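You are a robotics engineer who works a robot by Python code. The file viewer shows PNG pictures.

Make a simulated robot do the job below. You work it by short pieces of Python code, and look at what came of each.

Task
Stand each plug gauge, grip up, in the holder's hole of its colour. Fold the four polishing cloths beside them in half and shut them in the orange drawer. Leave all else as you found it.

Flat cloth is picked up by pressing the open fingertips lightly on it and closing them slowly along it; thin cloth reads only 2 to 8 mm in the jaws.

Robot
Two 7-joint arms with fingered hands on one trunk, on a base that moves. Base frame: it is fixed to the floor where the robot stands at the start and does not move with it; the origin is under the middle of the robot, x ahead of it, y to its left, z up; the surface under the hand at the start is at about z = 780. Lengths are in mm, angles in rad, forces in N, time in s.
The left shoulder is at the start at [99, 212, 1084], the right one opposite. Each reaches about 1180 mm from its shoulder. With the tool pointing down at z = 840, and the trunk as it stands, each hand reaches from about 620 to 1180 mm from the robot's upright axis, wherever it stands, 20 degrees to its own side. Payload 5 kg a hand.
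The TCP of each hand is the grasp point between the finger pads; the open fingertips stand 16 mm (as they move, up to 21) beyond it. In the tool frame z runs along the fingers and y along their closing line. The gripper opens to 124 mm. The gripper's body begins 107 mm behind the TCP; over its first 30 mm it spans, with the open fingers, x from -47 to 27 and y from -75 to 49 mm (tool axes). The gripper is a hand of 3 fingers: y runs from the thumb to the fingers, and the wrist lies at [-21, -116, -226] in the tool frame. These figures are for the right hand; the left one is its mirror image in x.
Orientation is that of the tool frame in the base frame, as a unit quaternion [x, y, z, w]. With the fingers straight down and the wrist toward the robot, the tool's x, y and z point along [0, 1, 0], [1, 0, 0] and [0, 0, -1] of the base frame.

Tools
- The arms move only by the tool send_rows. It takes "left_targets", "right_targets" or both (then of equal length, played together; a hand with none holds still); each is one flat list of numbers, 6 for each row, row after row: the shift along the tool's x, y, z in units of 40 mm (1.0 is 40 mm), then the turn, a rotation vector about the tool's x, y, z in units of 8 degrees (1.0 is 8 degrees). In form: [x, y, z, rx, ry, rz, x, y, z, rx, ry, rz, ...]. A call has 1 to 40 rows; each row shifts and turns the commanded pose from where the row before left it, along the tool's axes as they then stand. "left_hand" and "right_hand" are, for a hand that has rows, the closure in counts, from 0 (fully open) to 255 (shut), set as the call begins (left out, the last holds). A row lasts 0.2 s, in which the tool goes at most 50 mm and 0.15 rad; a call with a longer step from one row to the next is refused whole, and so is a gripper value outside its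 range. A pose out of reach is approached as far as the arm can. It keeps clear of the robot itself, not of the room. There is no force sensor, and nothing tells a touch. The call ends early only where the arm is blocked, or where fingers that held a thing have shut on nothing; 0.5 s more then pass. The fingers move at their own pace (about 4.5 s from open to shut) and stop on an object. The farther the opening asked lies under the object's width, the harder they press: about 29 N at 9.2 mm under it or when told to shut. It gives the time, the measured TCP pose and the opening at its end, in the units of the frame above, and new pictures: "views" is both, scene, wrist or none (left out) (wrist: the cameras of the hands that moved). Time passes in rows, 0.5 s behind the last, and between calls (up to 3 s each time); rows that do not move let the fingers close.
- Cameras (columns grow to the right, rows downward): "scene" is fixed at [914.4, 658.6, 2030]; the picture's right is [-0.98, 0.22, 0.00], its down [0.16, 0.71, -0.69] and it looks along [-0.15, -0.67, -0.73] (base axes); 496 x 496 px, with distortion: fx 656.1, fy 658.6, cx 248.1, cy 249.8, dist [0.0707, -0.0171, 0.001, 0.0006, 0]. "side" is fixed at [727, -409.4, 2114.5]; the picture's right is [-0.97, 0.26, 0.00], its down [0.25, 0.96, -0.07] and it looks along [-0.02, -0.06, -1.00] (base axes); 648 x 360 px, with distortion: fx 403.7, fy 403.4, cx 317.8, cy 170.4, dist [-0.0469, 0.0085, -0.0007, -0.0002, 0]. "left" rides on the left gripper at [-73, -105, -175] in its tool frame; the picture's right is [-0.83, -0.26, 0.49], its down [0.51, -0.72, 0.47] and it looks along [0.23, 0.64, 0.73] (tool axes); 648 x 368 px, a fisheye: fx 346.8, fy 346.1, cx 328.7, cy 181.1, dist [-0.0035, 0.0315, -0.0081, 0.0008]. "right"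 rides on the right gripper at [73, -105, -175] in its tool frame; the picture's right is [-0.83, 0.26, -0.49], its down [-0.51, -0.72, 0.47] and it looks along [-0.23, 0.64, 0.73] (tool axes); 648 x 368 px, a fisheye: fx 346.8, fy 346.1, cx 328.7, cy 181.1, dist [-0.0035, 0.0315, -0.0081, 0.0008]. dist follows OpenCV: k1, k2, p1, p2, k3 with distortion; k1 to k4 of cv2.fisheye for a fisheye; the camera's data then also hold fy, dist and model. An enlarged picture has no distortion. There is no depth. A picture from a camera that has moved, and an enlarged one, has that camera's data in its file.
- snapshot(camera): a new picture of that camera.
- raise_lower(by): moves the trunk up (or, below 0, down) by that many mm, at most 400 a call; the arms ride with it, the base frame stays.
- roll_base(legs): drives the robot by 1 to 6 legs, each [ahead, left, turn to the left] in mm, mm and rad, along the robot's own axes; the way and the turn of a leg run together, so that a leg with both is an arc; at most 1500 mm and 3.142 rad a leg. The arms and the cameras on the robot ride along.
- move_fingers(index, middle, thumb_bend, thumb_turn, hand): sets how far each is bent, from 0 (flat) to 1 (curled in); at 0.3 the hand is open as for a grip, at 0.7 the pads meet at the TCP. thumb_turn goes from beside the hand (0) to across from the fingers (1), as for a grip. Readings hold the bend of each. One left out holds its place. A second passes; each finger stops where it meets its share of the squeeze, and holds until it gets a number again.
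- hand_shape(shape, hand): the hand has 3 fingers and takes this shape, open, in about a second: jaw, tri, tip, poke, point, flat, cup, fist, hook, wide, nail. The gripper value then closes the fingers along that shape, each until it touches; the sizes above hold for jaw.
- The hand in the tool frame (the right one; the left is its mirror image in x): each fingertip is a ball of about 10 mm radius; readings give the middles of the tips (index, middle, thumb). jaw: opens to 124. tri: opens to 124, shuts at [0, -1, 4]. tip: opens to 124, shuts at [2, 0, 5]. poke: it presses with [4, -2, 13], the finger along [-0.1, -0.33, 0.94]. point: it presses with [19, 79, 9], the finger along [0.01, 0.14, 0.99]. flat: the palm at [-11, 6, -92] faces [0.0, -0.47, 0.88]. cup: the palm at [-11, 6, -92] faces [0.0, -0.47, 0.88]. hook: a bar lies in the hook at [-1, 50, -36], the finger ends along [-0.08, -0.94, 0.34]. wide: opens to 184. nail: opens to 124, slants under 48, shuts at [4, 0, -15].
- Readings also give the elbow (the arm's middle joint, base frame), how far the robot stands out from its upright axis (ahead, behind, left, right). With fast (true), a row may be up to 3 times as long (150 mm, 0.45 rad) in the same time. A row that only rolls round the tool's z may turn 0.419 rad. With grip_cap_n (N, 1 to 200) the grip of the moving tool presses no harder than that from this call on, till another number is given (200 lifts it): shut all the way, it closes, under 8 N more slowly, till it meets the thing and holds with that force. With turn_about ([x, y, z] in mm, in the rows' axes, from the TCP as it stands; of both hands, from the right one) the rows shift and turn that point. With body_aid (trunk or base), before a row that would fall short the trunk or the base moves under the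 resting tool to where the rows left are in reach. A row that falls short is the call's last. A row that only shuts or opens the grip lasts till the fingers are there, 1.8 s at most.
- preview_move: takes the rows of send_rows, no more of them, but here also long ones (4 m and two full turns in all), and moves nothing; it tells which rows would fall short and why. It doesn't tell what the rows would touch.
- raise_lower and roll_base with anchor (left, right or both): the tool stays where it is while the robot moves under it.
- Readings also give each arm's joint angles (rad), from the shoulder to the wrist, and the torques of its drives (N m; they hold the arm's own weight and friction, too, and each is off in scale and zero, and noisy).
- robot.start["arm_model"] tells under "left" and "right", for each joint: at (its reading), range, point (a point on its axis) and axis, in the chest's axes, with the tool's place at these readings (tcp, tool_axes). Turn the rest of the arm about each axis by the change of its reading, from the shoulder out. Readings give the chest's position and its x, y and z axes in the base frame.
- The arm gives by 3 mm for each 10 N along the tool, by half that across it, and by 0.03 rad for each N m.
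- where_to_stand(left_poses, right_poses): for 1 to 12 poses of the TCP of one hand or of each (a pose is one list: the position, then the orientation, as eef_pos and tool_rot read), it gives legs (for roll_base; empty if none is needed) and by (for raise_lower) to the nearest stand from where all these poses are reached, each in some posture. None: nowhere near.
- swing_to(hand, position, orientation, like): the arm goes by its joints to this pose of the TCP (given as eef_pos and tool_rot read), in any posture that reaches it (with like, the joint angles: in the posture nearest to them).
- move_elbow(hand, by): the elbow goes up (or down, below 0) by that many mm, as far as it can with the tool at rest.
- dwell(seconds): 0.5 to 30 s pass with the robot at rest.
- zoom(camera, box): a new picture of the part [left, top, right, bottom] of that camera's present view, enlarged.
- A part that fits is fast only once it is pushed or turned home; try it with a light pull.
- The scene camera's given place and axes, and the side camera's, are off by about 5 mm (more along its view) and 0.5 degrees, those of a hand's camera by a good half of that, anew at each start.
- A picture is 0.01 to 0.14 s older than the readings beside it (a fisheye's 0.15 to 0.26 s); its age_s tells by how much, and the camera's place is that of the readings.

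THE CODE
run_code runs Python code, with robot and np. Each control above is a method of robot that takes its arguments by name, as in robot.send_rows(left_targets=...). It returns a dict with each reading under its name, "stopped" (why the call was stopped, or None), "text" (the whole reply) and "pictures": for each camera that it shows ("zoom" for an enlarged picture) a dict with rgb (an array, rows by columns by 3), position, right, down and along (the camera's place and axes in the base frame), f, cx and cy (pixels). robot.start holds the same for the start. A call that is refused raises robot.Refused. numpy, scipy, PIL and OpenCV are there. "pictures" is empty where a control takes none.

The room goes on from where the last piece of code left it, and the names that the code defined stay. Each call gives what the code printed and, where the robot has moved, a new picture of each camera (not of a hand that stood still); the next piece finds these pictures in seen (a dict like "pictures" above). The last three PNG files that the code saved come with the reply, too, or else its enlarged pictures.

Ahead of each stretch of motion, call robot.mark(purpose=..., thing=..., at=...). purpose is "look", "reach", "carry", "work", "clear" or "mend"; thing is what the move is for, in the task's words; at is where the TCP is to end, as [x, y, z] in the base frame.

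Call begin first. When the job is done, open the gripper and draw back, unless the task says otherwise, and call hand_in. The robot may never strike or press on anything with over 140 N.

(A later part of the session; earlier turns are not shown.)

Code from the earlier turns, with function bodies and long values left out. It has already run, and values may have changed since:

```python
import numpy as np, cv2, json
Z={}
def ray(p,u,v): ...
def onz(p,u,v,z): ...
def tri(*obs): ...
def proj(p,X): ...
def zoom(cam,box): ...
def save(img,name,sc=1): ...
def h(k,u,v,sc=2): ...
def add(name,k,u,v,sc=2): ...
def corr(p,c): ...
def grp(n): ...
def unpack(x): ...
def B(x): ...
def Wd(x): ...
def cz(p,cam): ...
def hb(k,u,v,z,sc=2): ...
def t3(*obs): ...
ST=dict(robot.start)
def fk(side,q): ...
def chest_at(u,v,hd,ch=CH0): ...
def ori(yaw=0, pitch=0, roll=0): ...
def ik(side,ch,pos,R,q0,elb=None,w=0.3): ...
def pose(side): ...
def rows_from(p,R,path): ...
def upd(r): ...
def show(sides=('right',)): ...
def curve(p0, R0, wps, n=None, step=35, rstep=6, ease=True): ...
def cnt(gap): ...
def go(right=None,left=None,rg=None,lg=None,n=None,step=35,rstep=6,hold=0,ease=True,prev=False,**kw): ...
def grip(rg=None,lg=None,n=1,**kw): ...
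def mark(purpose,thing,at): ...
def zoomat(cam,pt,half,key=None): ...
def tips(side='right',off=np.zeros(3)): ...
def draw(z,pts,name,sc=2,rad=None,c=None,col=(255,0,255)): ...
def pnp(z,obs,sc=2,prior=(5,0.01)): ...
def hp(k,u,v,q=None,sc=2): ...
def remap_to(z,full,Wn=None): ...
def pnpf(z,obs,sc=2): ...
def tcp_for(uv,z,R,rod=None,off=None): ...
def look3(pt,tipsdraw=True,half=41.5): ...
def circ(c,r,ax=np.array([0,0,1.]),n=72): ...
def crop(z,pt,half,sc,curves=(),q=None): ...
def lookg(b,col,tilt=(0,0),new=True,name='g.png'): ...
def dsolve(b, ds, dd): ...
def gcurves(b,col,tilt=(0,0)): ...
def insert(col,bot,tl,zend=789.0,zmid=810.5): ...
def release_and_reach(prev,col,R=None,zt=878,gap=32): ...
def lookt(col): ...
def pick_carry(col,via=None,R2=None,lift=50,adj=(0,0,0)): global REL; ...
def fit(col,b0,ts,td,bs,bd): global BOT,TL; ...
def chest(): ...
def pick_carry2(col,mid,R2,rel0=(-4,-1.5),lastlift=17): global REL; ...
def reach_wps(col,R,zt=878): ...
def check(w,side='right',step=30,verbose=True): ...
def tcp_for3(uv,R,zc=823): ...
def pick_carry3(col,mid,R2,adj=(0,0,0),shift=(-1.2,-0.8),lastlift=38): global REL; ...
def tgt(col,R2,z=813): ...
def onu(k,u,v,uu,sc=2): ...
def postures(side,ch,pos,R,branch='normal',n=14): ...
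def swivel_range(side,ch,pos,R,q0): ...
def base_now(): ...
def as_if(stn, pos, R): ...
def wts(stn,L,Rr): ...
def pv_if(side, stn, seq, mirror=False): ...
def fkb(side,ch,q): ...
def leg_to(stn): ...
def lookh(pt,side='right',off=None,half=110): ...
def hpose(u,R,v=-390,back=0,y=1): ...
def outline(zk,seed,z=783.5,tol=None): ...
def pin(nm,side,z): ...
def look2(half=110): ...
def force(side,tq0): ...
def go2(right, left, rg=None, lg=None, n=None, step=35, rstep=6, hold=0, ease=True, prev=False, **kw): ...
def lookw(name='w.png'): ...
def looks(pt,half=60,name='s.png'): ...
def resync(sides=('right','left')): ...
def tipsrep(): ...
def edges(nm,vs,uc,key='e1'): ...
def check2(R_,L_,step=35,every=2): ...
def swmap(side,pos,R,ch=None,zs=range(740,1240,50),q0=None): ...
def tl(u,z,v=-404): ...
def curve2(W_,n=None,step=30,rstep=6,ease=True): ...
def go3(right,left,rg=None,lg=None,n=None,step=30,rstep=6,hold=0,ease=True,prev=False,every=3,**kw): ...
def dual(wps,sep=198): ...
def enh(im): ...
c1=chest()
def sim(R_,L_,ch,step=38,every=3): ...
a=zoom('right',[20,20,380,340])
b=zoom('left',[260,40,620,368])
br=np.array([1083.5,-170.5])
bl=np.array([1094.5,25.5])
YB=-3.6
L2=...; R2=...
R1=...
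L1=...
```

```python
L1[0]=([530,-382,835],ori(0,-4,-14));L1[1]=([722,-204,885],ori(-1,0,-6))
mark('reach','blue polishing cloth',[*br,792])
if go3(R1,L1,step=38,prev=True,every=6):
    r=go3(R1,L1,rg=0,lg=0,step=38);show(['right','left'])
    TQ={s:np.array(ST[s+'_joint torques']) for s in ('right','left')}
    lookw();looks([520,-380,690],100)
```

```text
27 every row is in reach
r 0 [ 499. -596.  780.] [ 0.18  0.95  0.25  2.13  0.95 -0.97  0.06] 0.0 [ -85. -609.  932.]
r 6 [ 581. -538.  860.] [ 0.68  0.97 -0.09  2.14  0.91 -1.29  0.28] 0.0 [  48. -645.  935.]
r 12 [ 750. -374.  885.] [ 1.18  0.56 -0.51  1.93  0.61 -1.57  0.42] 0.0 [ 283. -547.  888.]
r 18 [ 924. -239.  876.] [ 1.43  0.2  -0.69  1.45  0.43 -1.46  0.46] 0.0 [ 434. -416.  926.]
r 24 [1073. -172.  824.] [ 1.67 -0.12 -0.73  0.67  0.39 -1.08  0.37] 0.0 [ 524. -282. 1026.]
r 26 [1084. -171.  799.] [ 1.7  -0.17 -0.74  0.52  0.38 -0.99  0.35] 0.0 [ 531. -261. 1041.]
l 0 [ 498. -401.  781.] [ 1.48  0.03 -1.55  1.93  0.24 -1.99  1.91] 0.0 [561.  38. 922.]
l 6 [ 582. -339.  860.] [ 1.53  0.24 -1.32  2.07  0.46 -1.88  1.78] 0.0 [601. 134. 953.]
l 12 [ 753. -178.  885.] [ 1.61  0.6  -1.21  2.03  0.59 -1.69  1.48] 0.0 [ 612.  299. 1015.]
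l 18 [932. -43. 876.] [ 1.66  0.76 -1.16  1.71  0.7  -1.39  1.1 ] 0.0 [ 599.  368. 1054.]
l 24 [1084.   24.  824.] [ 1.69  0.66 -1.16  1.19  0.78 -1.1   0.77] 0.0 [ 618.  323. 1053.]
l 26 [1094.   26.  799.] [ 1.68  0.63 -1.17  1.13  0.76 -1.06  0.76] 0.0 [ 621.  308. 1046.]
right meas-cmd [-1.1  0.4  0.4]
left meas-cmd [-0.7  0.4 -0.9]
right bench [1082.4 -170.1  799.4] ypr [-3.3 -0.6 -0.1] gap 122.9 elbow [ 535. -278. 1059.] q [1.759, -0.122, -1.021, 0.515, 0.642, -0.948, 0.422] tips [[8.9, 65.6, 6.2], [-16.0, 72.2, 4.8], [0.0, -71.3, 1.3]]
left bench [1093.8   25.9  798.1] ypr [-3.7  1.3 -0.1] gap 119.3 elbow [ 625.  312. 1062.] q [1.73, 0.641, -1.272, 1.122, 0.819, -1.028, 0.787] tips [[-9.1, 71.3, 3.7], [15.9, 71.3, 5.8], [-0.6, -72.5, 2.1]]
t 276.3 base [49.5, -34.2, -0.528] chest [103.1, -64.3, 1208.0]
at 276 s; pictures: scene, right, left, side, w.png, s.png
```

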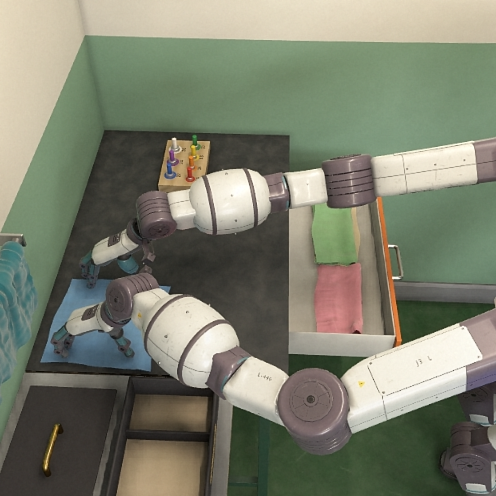

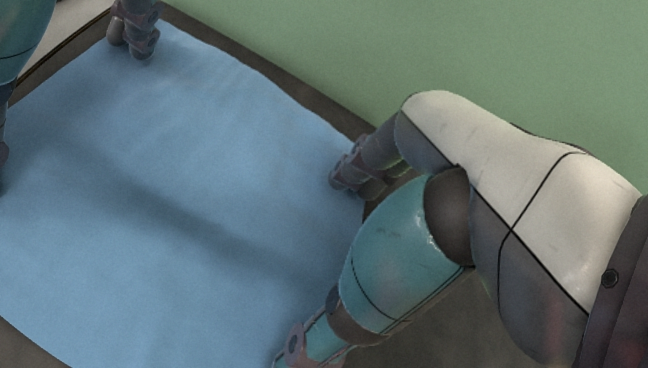

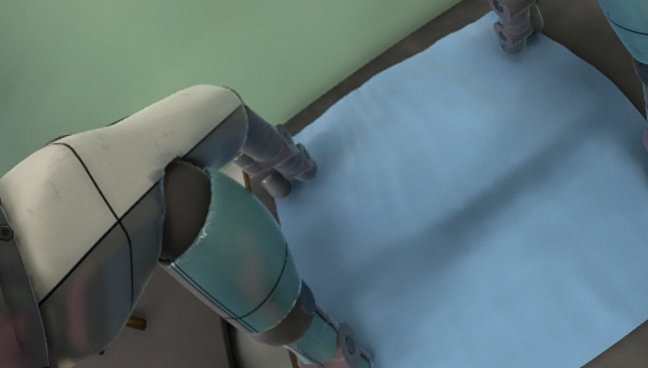

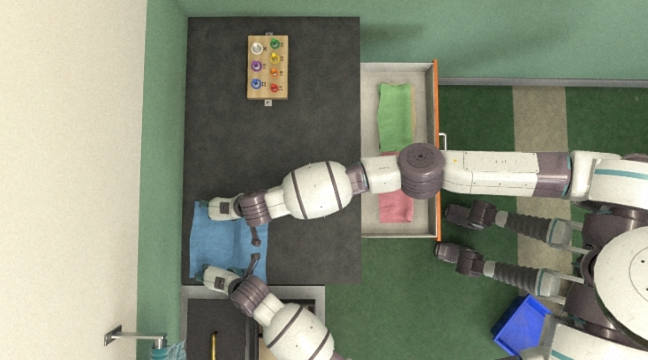

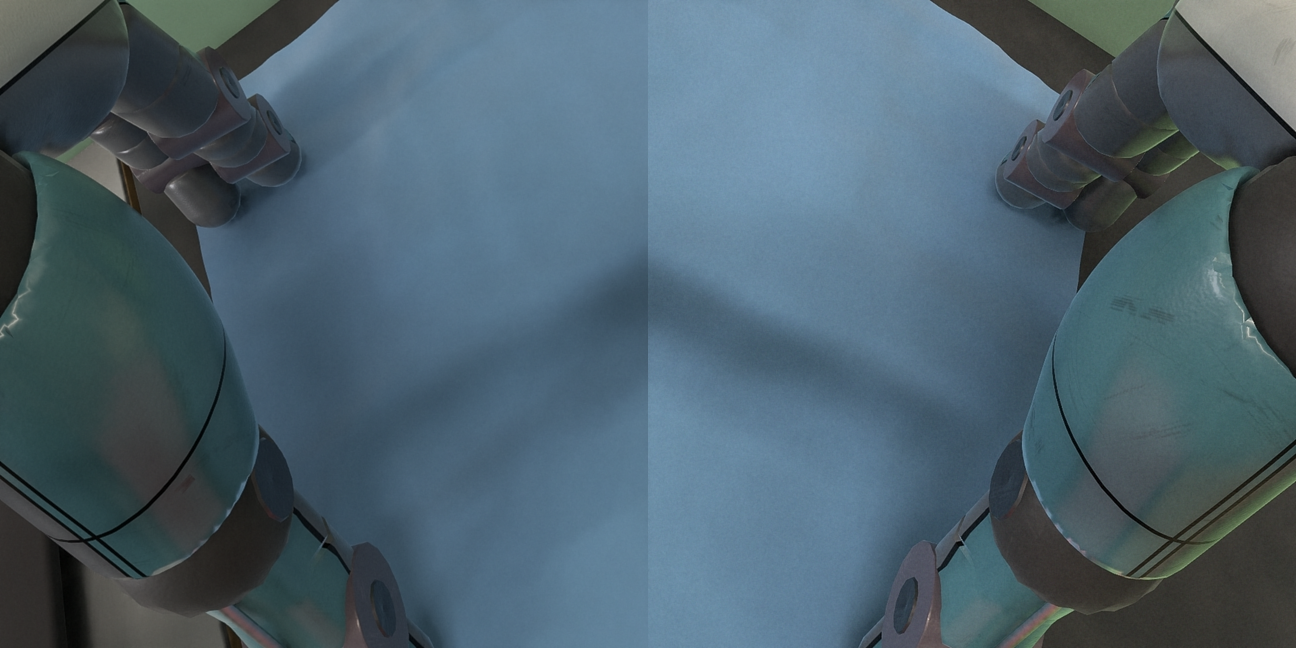

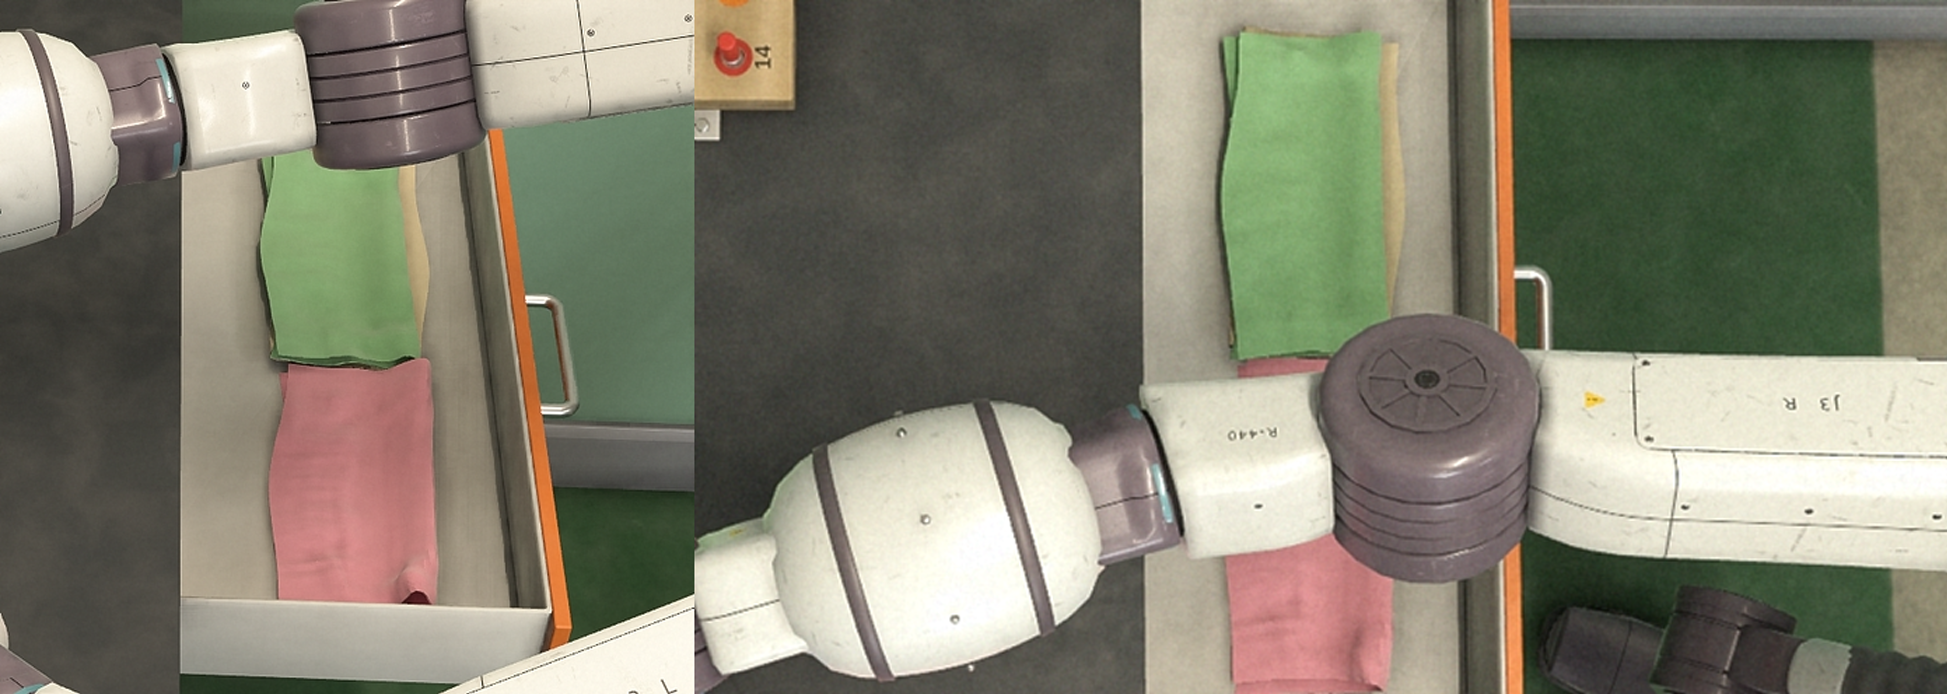

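```python
r=go3([([*br,792.8],ori(YB,0.2,-1))],[([*bl,794.8],ori(YB,0.2,1.8))],n=2);show(['right','left'])
for s in TQ: print(s,force(s,TQ[s]))
lookw()
```

```text
right meas-cmd [-1.   0.5  0.2]
left meas-cmd [ 0.1 -0.1 -1.1]
right bench [1082.5 -170.   793. ] ypr [-3.3 -0.7  0. ] gap 122.9 elbow [ 537. -280. 1063.] q [1.775, -0.117, -1.108, 0.504, 0.71, -0.922, 0.445] tips [[8.9, 65.6, 6.2], [-16.0, 72.2, 4.8], [0.0, -71.3, 1.3]]
left bench [1094.6   25.4  793.7] ypr [-3.6  1.8 -0.1] gap 119.3 elbow [ 626.  310. 1061.] q [1.73, 0.634, -1.276, 1.114, 0.812, -1.03, 0.787] tips [[-9.1, 71.3, 3.7], [15.9, 71.3, 5.8], [-0.6, -72.5, 2.1]]
t 277.0 base [49.5, -34.2, -0.526] chest [103.4, -64.5, 1207.6]
right [-2.7  0.8  1.4]
left [-1.5  0.3  1.5]
at 277 s; pictures: scene, right, left, side, w.png
```

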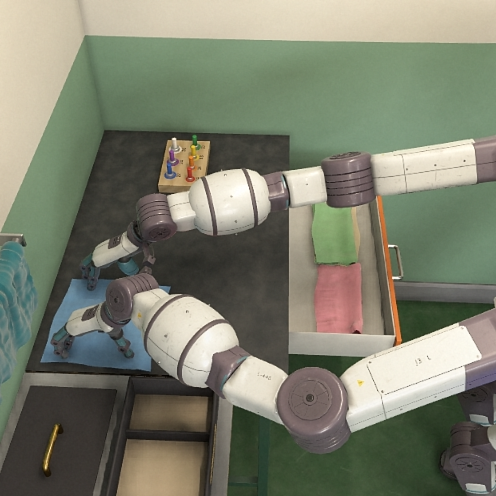

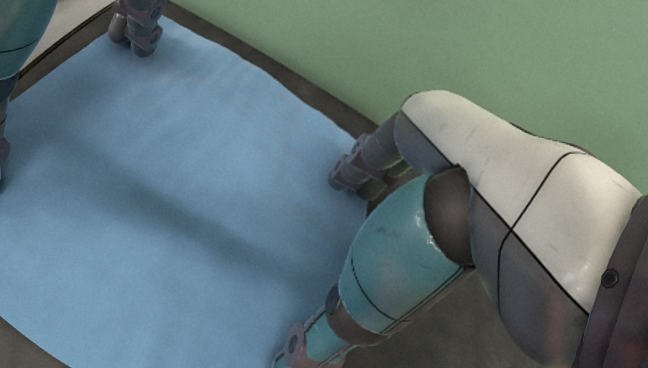

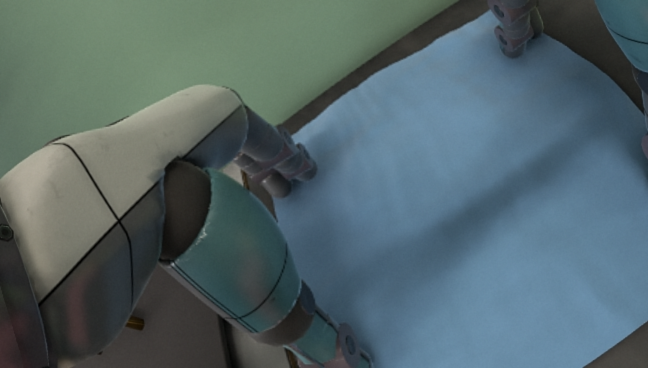

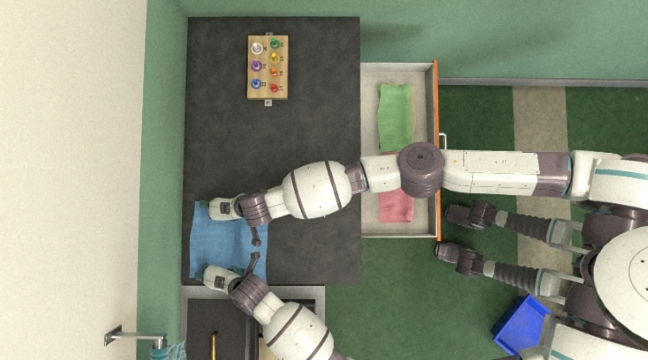

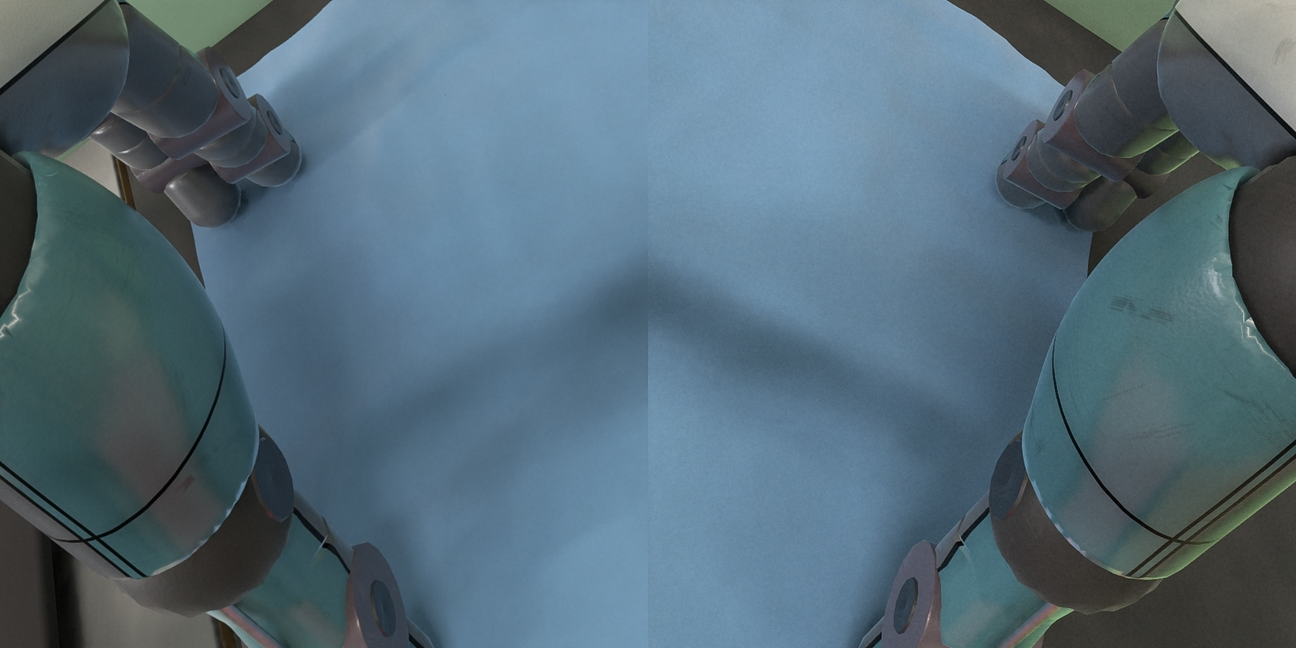

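```python
TQ={s:np.array(ST[s+'_joint torques']) for s in ('right','left')}
r=go3([([*br,790.4],ori(YB,0.3,-1))],[([*bl,792.4],ori(YB,0.3,1.8))],n=1);show(['right','left'])
for s in TQ: print(s,force(s,TQ[s]))
lookw()
```

```text
right meas-cmd [-1.   1.   1.4]
left meas-cmd [-0.3 -0.4  0.3]
right bench [1082.5 -169.5  791.8] ypr [-3.2 -0.7  0.2] gap 122.9 elbow [ 536. -280. 1062.] q [1.772, -0.115, -1.107, 0.506, 0.707, -0.916, 0.449] tips [[8.9, 65.6, 6.2], [-16.0, 72.2, 4.8], [0.0, -71.3, 1.3]]
left bench [1094.2   25.1  792.7] ypr [-3.6  1.9  0.4] gap 119.3 elbow [ 625.  310. 1059.] q [1.724, 0.635, -1.278, 1.121, 0.798, -1.023, 0.798] tips [[-9.1, 71.3, 3.7], [15.5, 71.8, 5.6], [-0.6, -72.5, 2.1]]
t 277.6 base [49.5, -34.2, -0.526] chest [103.0, -64.2, 1207.7]
right [1.4 0.3 2. ]
left [ 3.5 -0.4  0.5]
at 278 s; pictures: scene, side, w.png
```

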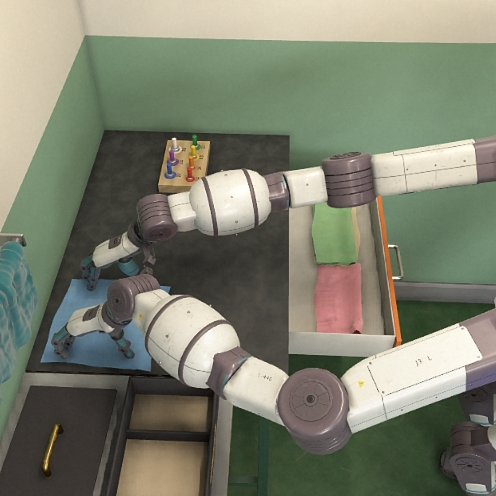

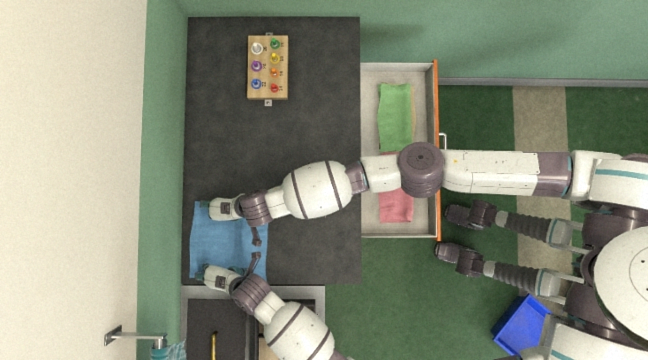

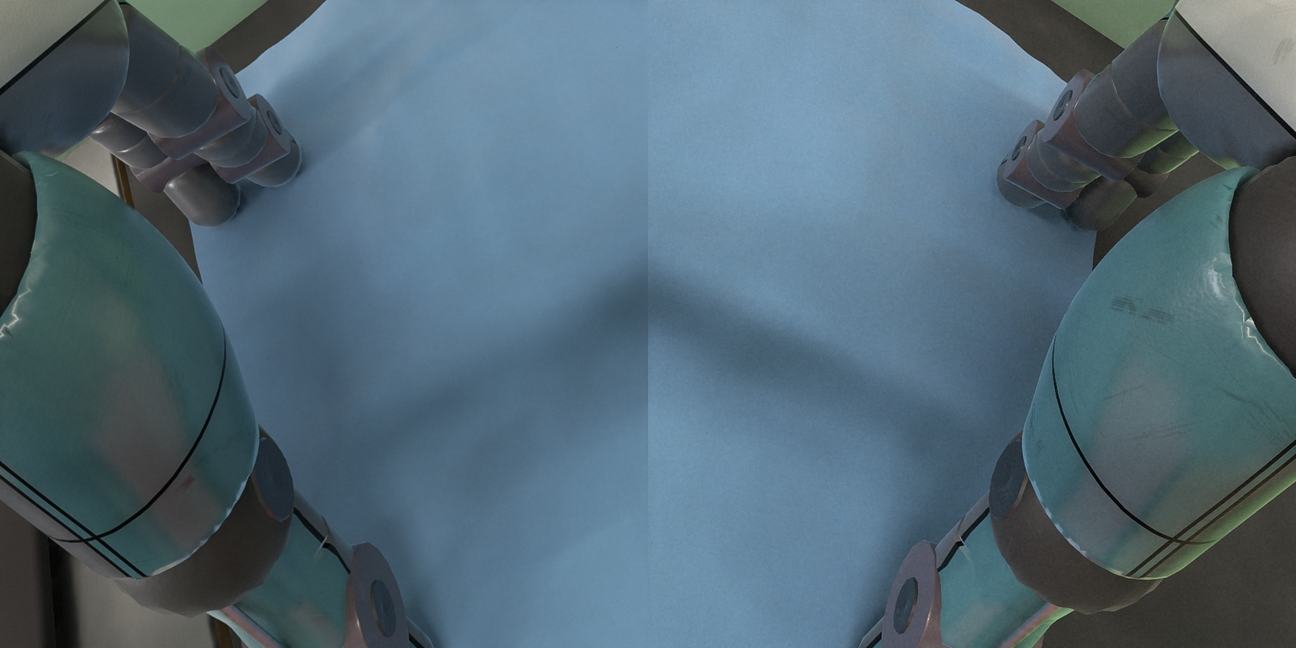

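```python
r=go3([([*br,789.5],ori(YB,0.3,-1))],[([*bl,791.9],ori(YB,0.3,1.8))],rg=cnt(42),lg=cnt(42),n=1,hold=14);tipsrep()
lookw(); e=edges('blue',[-185,-160,-130,-100,-70,-40,-10,20,45],1088);looks([1088,-70,790],62)
```

```text
right meas-cmd [-0.2  0.9  3.4]
left meas-cmd [-0.5 -0.1  1.4]
   right z 792.9 gap 18.3 [(14.2, 2.8), (16.5, 5.4), (-20.7, 2.9)]
   left z 793.3 gap 21.6 [(16.6, 4.0), (19.9, 4.0), (-17.8, 3.1)]
v, near, far, mid
[[-130.  1033.  1157.5 1095.2]
 [-100.  1018.5 1166.5 1092.5]
 [ -70.  1016.5 1172.5 1094.5]
 [ -40.  1019.5 1174.5 1097. ]
 [ -10.  1022.5 1175.  1098.8]
 [  20.  1029.  1178.  1103.5]
 [  45.  1040.5 1181.  1110.8]]
at 282 s; pictures: scene, right, left, side, w.png, e.png, s.png
```

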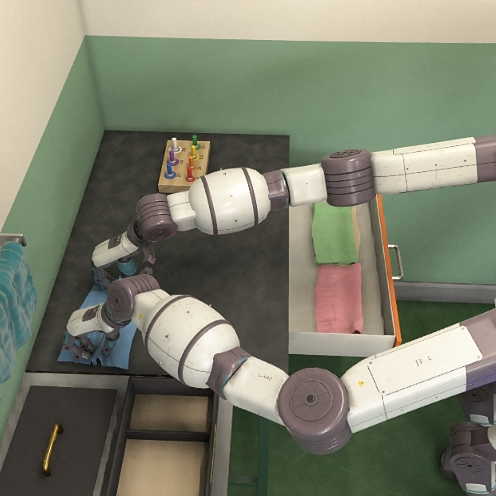

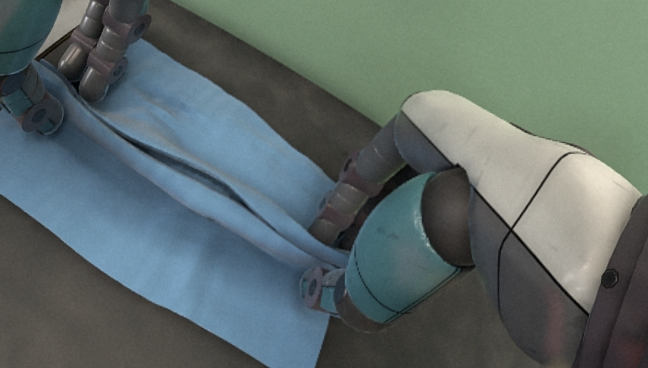

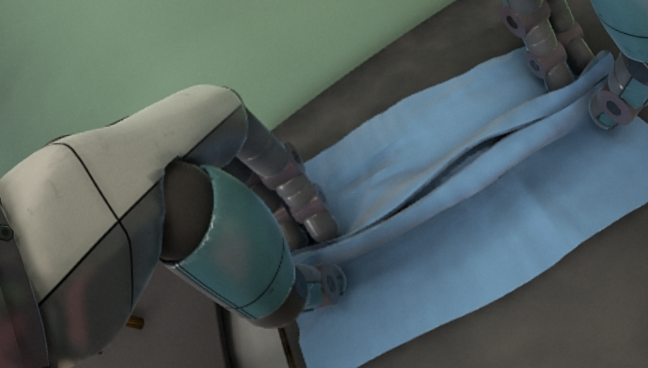

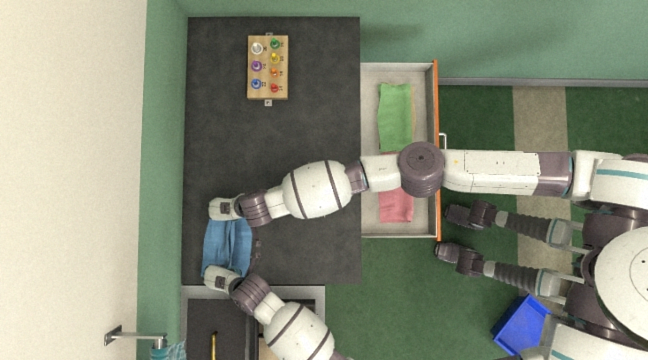

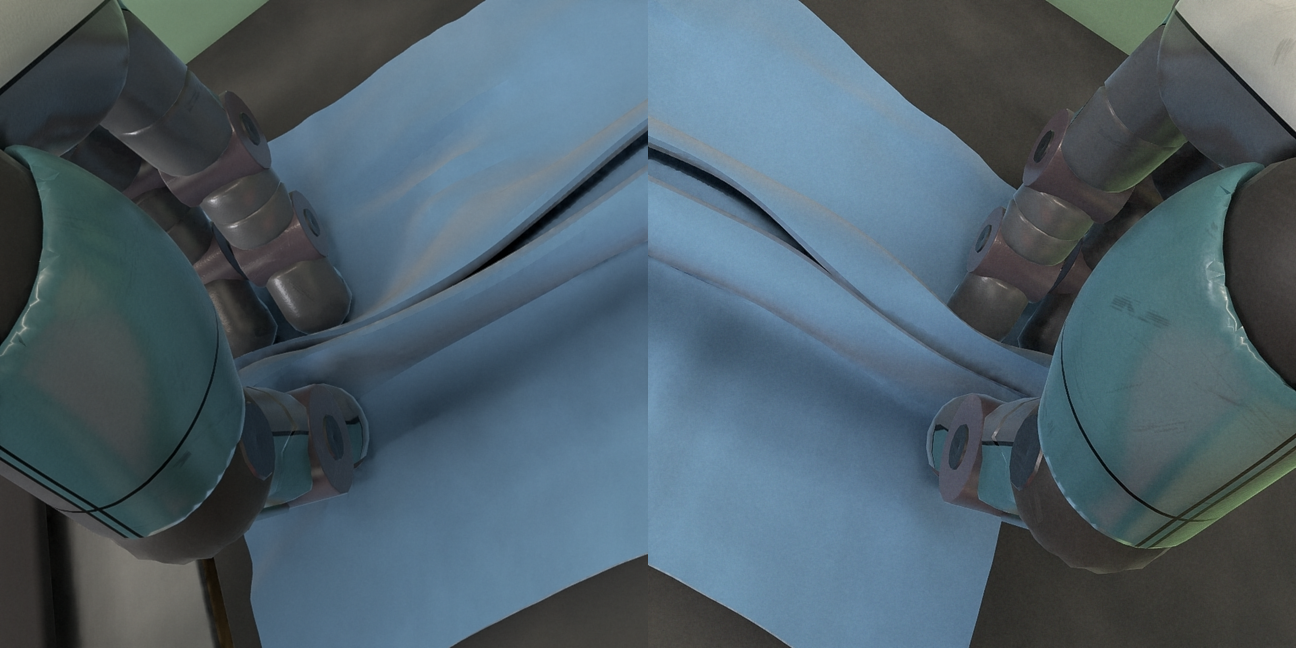

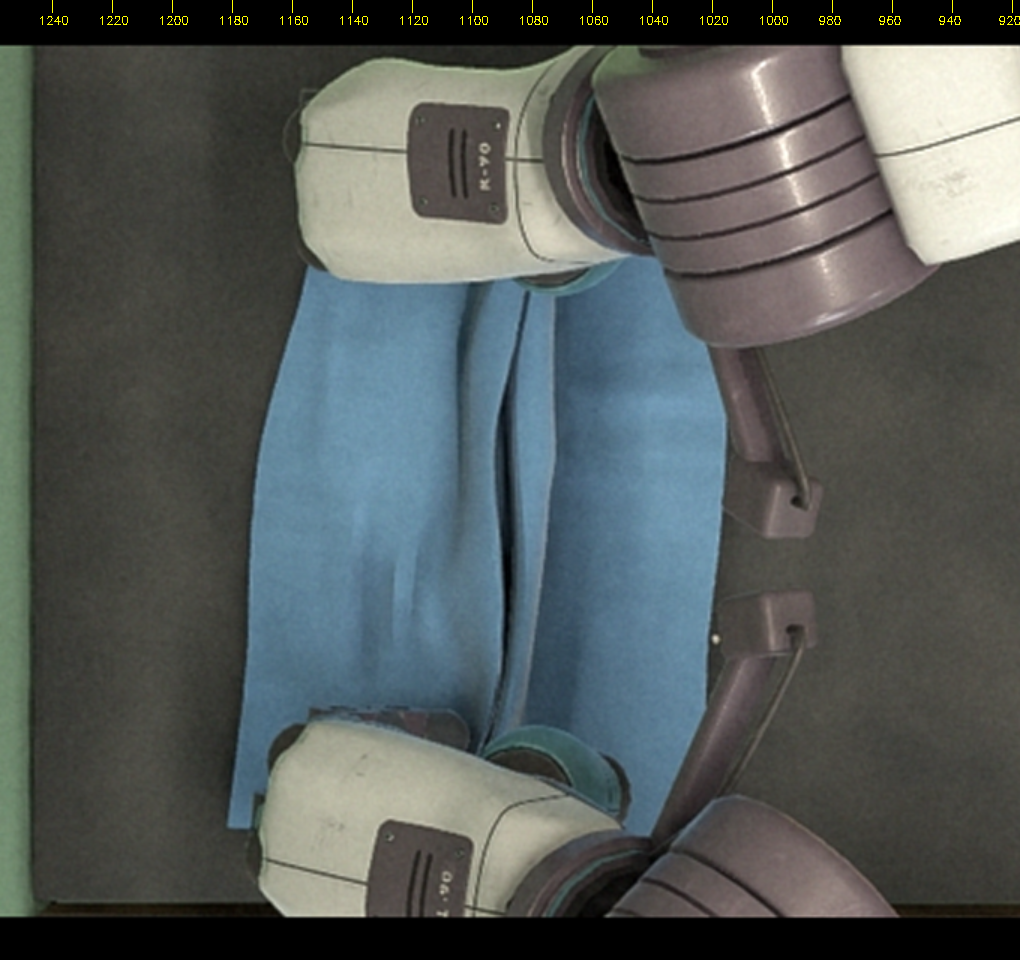

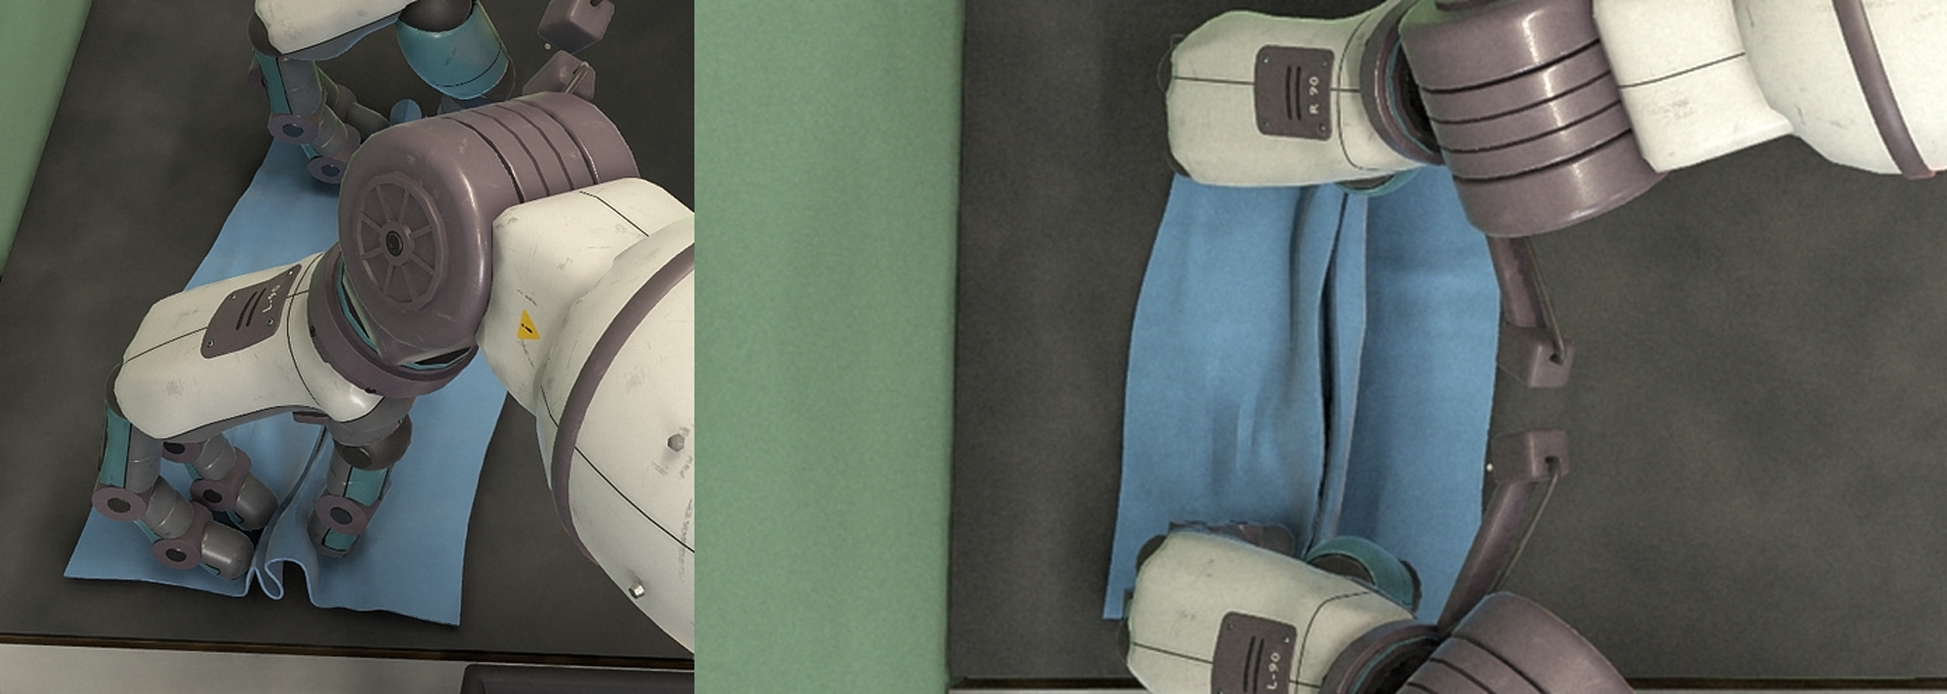

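```python
mark('mend','blue polishing cloth',[br[0]+26,br[1],790])
dv=np.array([np.cos(np.radians(YB)),np.sin(np.radians(YB))])
r=go3([([*(br+26*dv),790.2],ori(YB,0.0,-1))],[([*(bl+26*dv),791.9],ori(YB,0.0,1.8))],rg=cnt(72),lg=cnt(72),n=7,hold=2,ease=False);tipsrep()
lookw(); e=edges('blue',[-185,-160,-130,-100,-70,-40,-10,20,45],1088);looks([1100,-70,790],62)
```

```text
right meas-cmd [-14.3   1.3   2.3]
left meas-cmd [-8.4  0.7  1.8]
['right hand out of reach, approached as far as the arm can: row 5 (row 5: the arm is stretched; short by 5.0 mm and 0.0 rad)']
   right z 792.5 gap 68.0 [(45.1, 4.5), (42.5, 3.5), (-43.0, 4.1)]
   left z 793.7 gap 64.4 [(41.3, 5.1), (46.2, 4.4), (-34.7, 3.4)]
v, near, far, mid
[[-160.  1175.5 1178.  1176.8]
 [-130.  1056.  1185.5 1120.8]
 [-100.  1034.5 1193.  1113.8]
 [ -70.  1032.  1198.  1115. ]
 [ -40.  1022.5 1199.5 1111. ]
 [ -10.  1036.5 1199.  1117.8]
 [  20.  1049.5 1201.5 1125.5]]
at 285 s; pictures: scene, right, left, side, w.png, e.png, s.png
```

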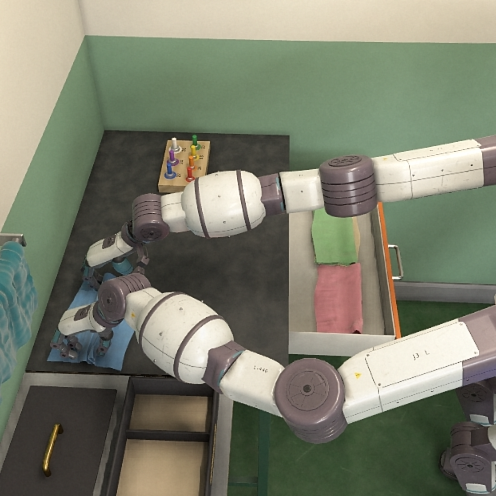

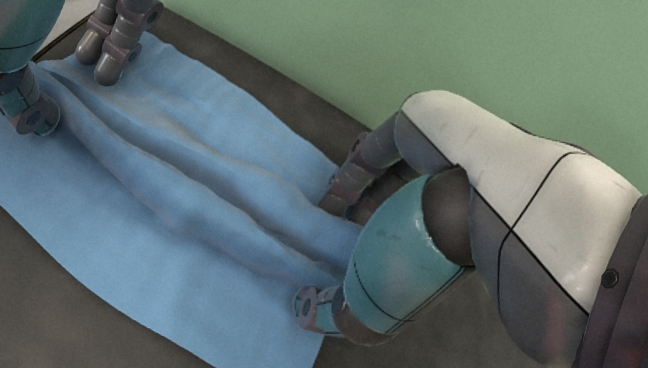

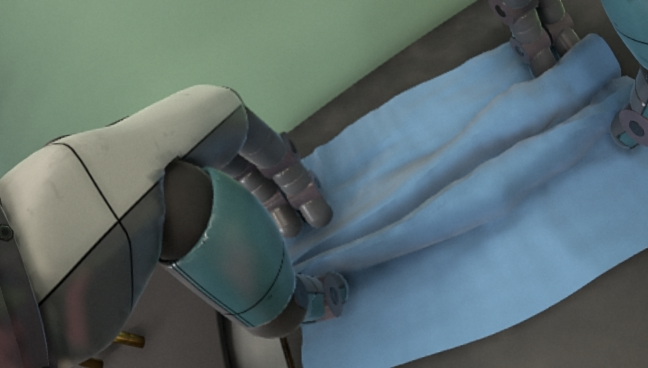

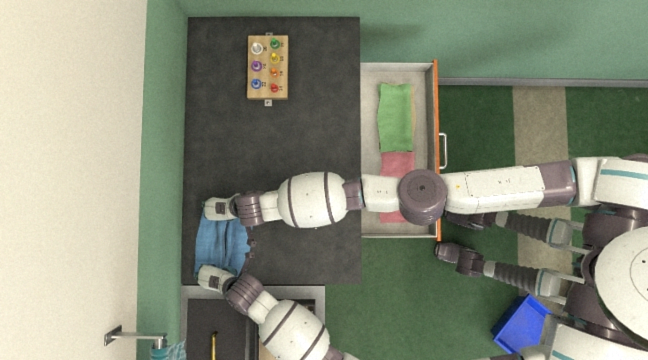

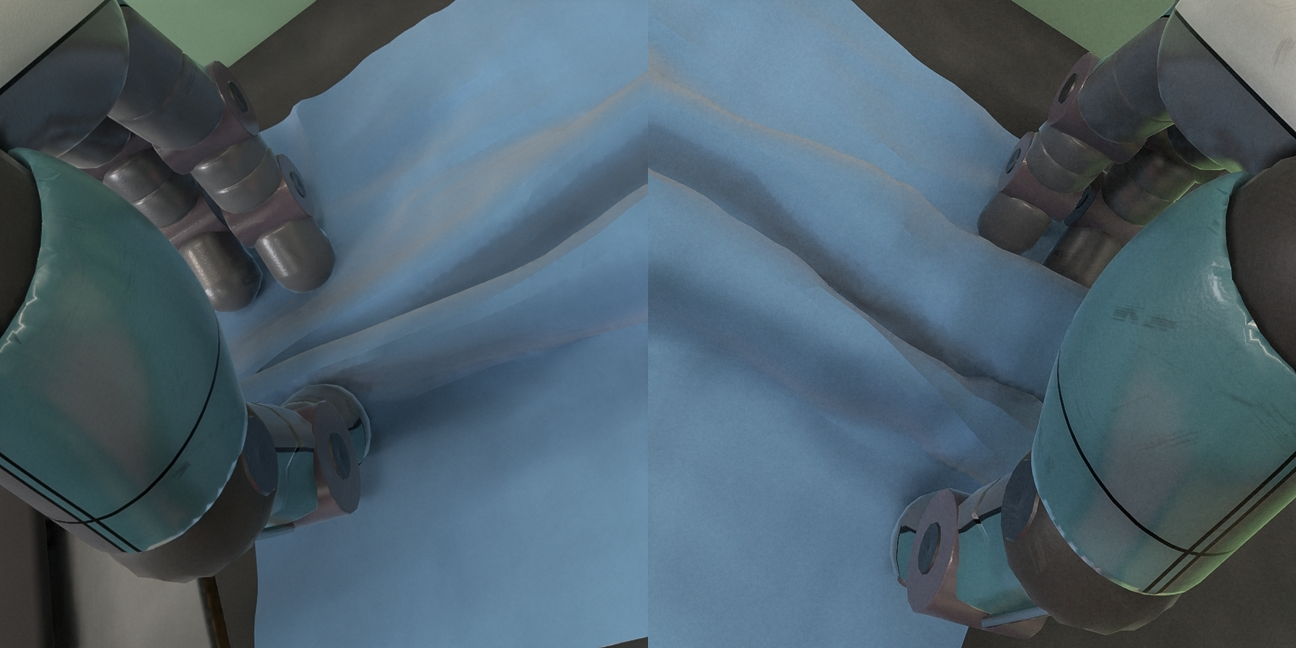

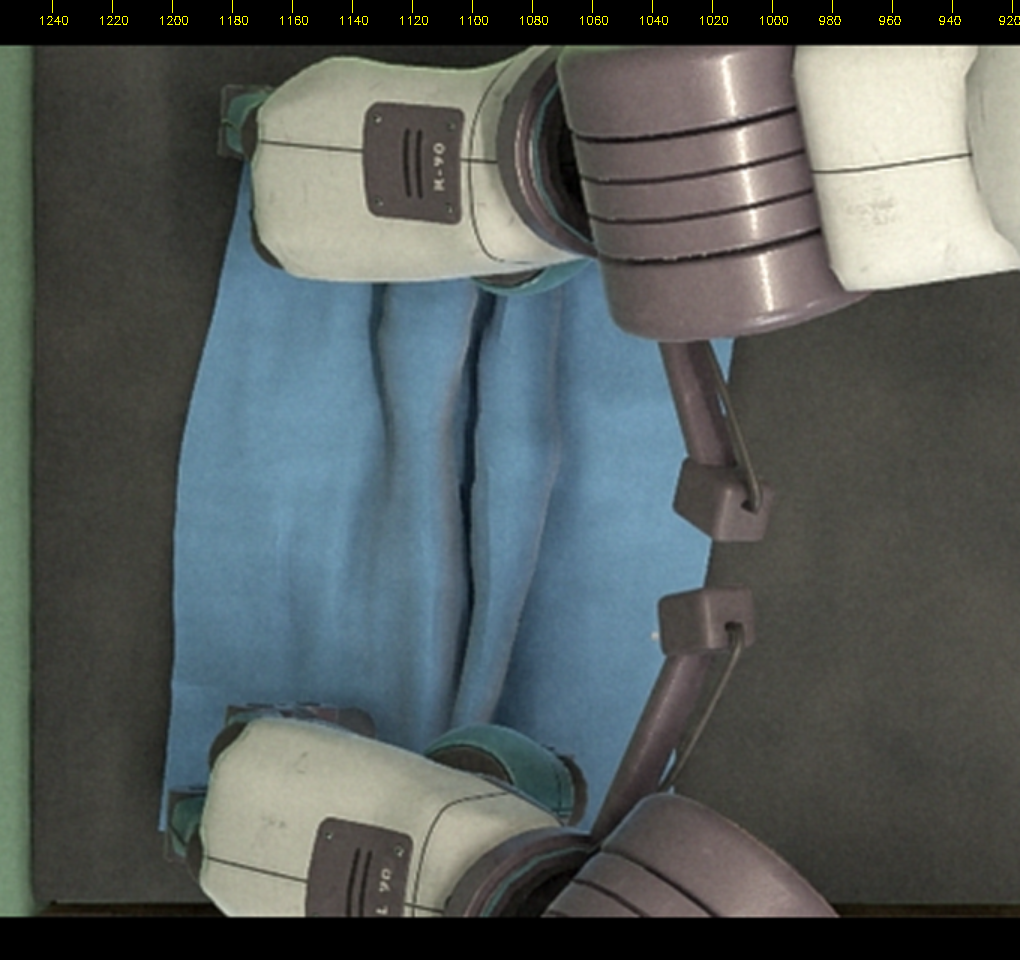

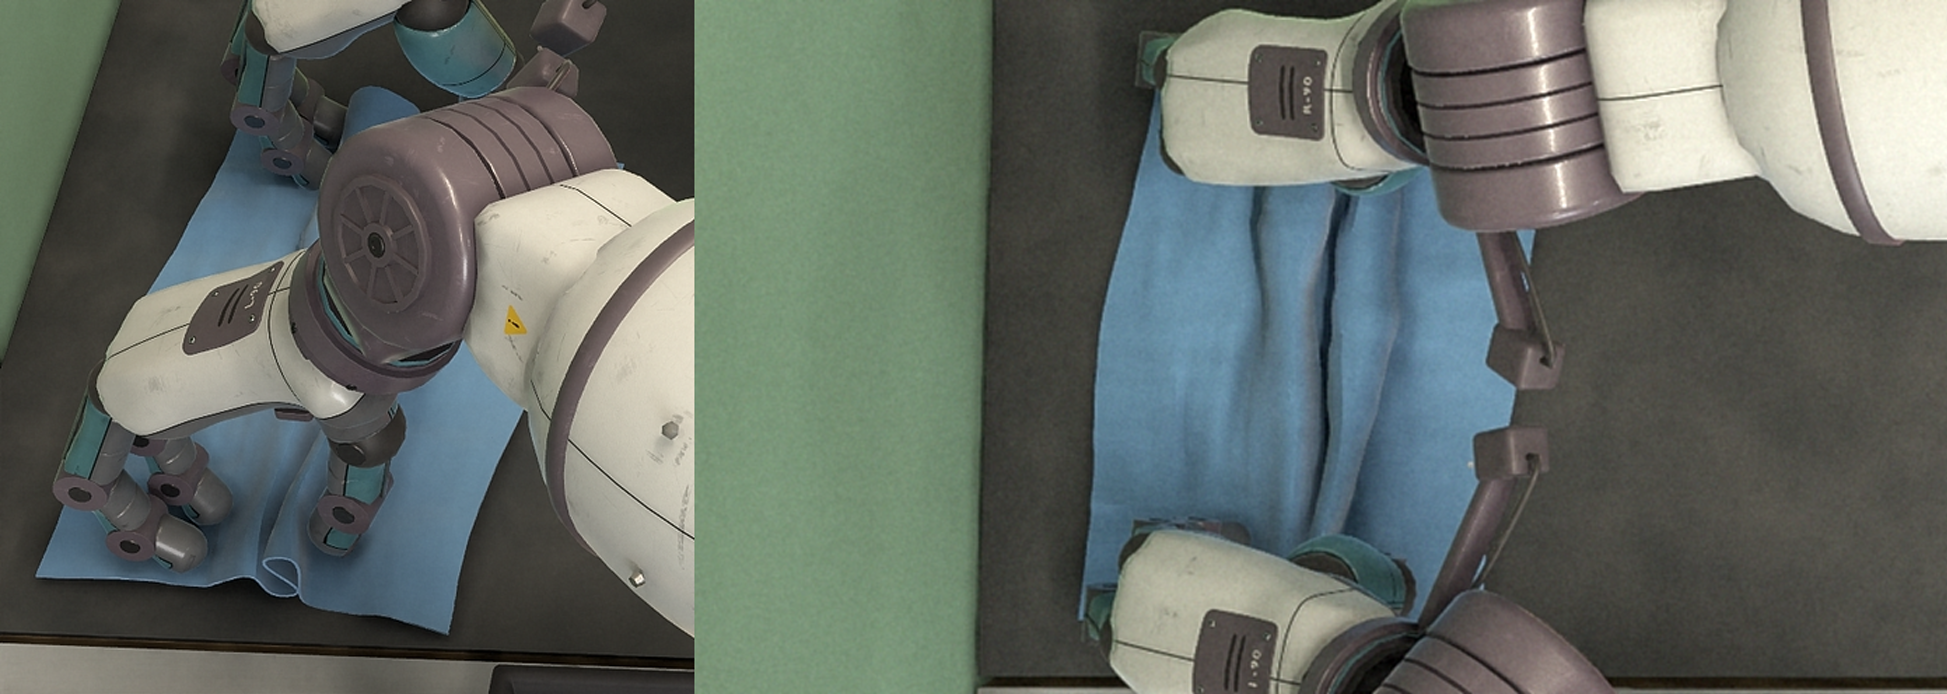

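```python
resync()
show(['right','left'])
tipsrep()
lookw()
looks((1100,-70,790),170)
import inspect
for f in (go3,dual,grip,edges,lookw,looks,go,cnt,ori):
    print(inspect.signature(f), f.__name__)
```

```text
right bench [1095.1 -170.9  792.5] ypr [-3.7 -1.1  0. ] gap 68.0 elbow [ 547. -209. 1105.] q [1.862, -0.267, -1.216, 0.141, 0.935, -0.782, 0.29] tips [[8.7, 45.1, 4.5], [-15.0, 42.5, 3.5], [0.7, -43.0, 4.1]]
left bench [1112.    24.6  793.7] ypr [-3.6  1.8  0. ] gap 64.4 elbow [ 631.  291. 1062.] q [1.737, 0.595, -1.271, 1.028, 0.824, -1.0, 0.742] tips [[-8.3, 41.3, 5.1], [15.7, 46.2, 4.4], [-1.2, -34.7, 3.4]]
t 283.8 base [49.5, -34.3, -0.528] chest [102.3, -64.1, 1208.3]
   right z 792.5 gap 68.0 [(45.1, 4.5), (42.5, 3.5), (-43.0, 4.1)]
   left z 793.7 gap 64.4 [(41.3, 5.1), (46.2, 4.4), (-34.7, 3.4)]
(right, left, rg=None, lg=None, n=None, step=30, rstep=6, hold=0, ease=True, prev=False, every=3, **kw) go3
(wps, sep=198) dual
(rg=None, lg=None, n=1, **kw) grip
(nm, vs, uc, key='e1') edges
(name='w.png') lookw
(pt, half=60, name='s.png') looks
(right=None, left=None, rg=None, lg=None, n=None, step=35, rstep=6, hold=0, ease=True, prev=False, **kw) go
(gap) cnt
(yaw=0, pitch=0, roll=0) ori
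at 285 s; pictures: w.png, s.png
```

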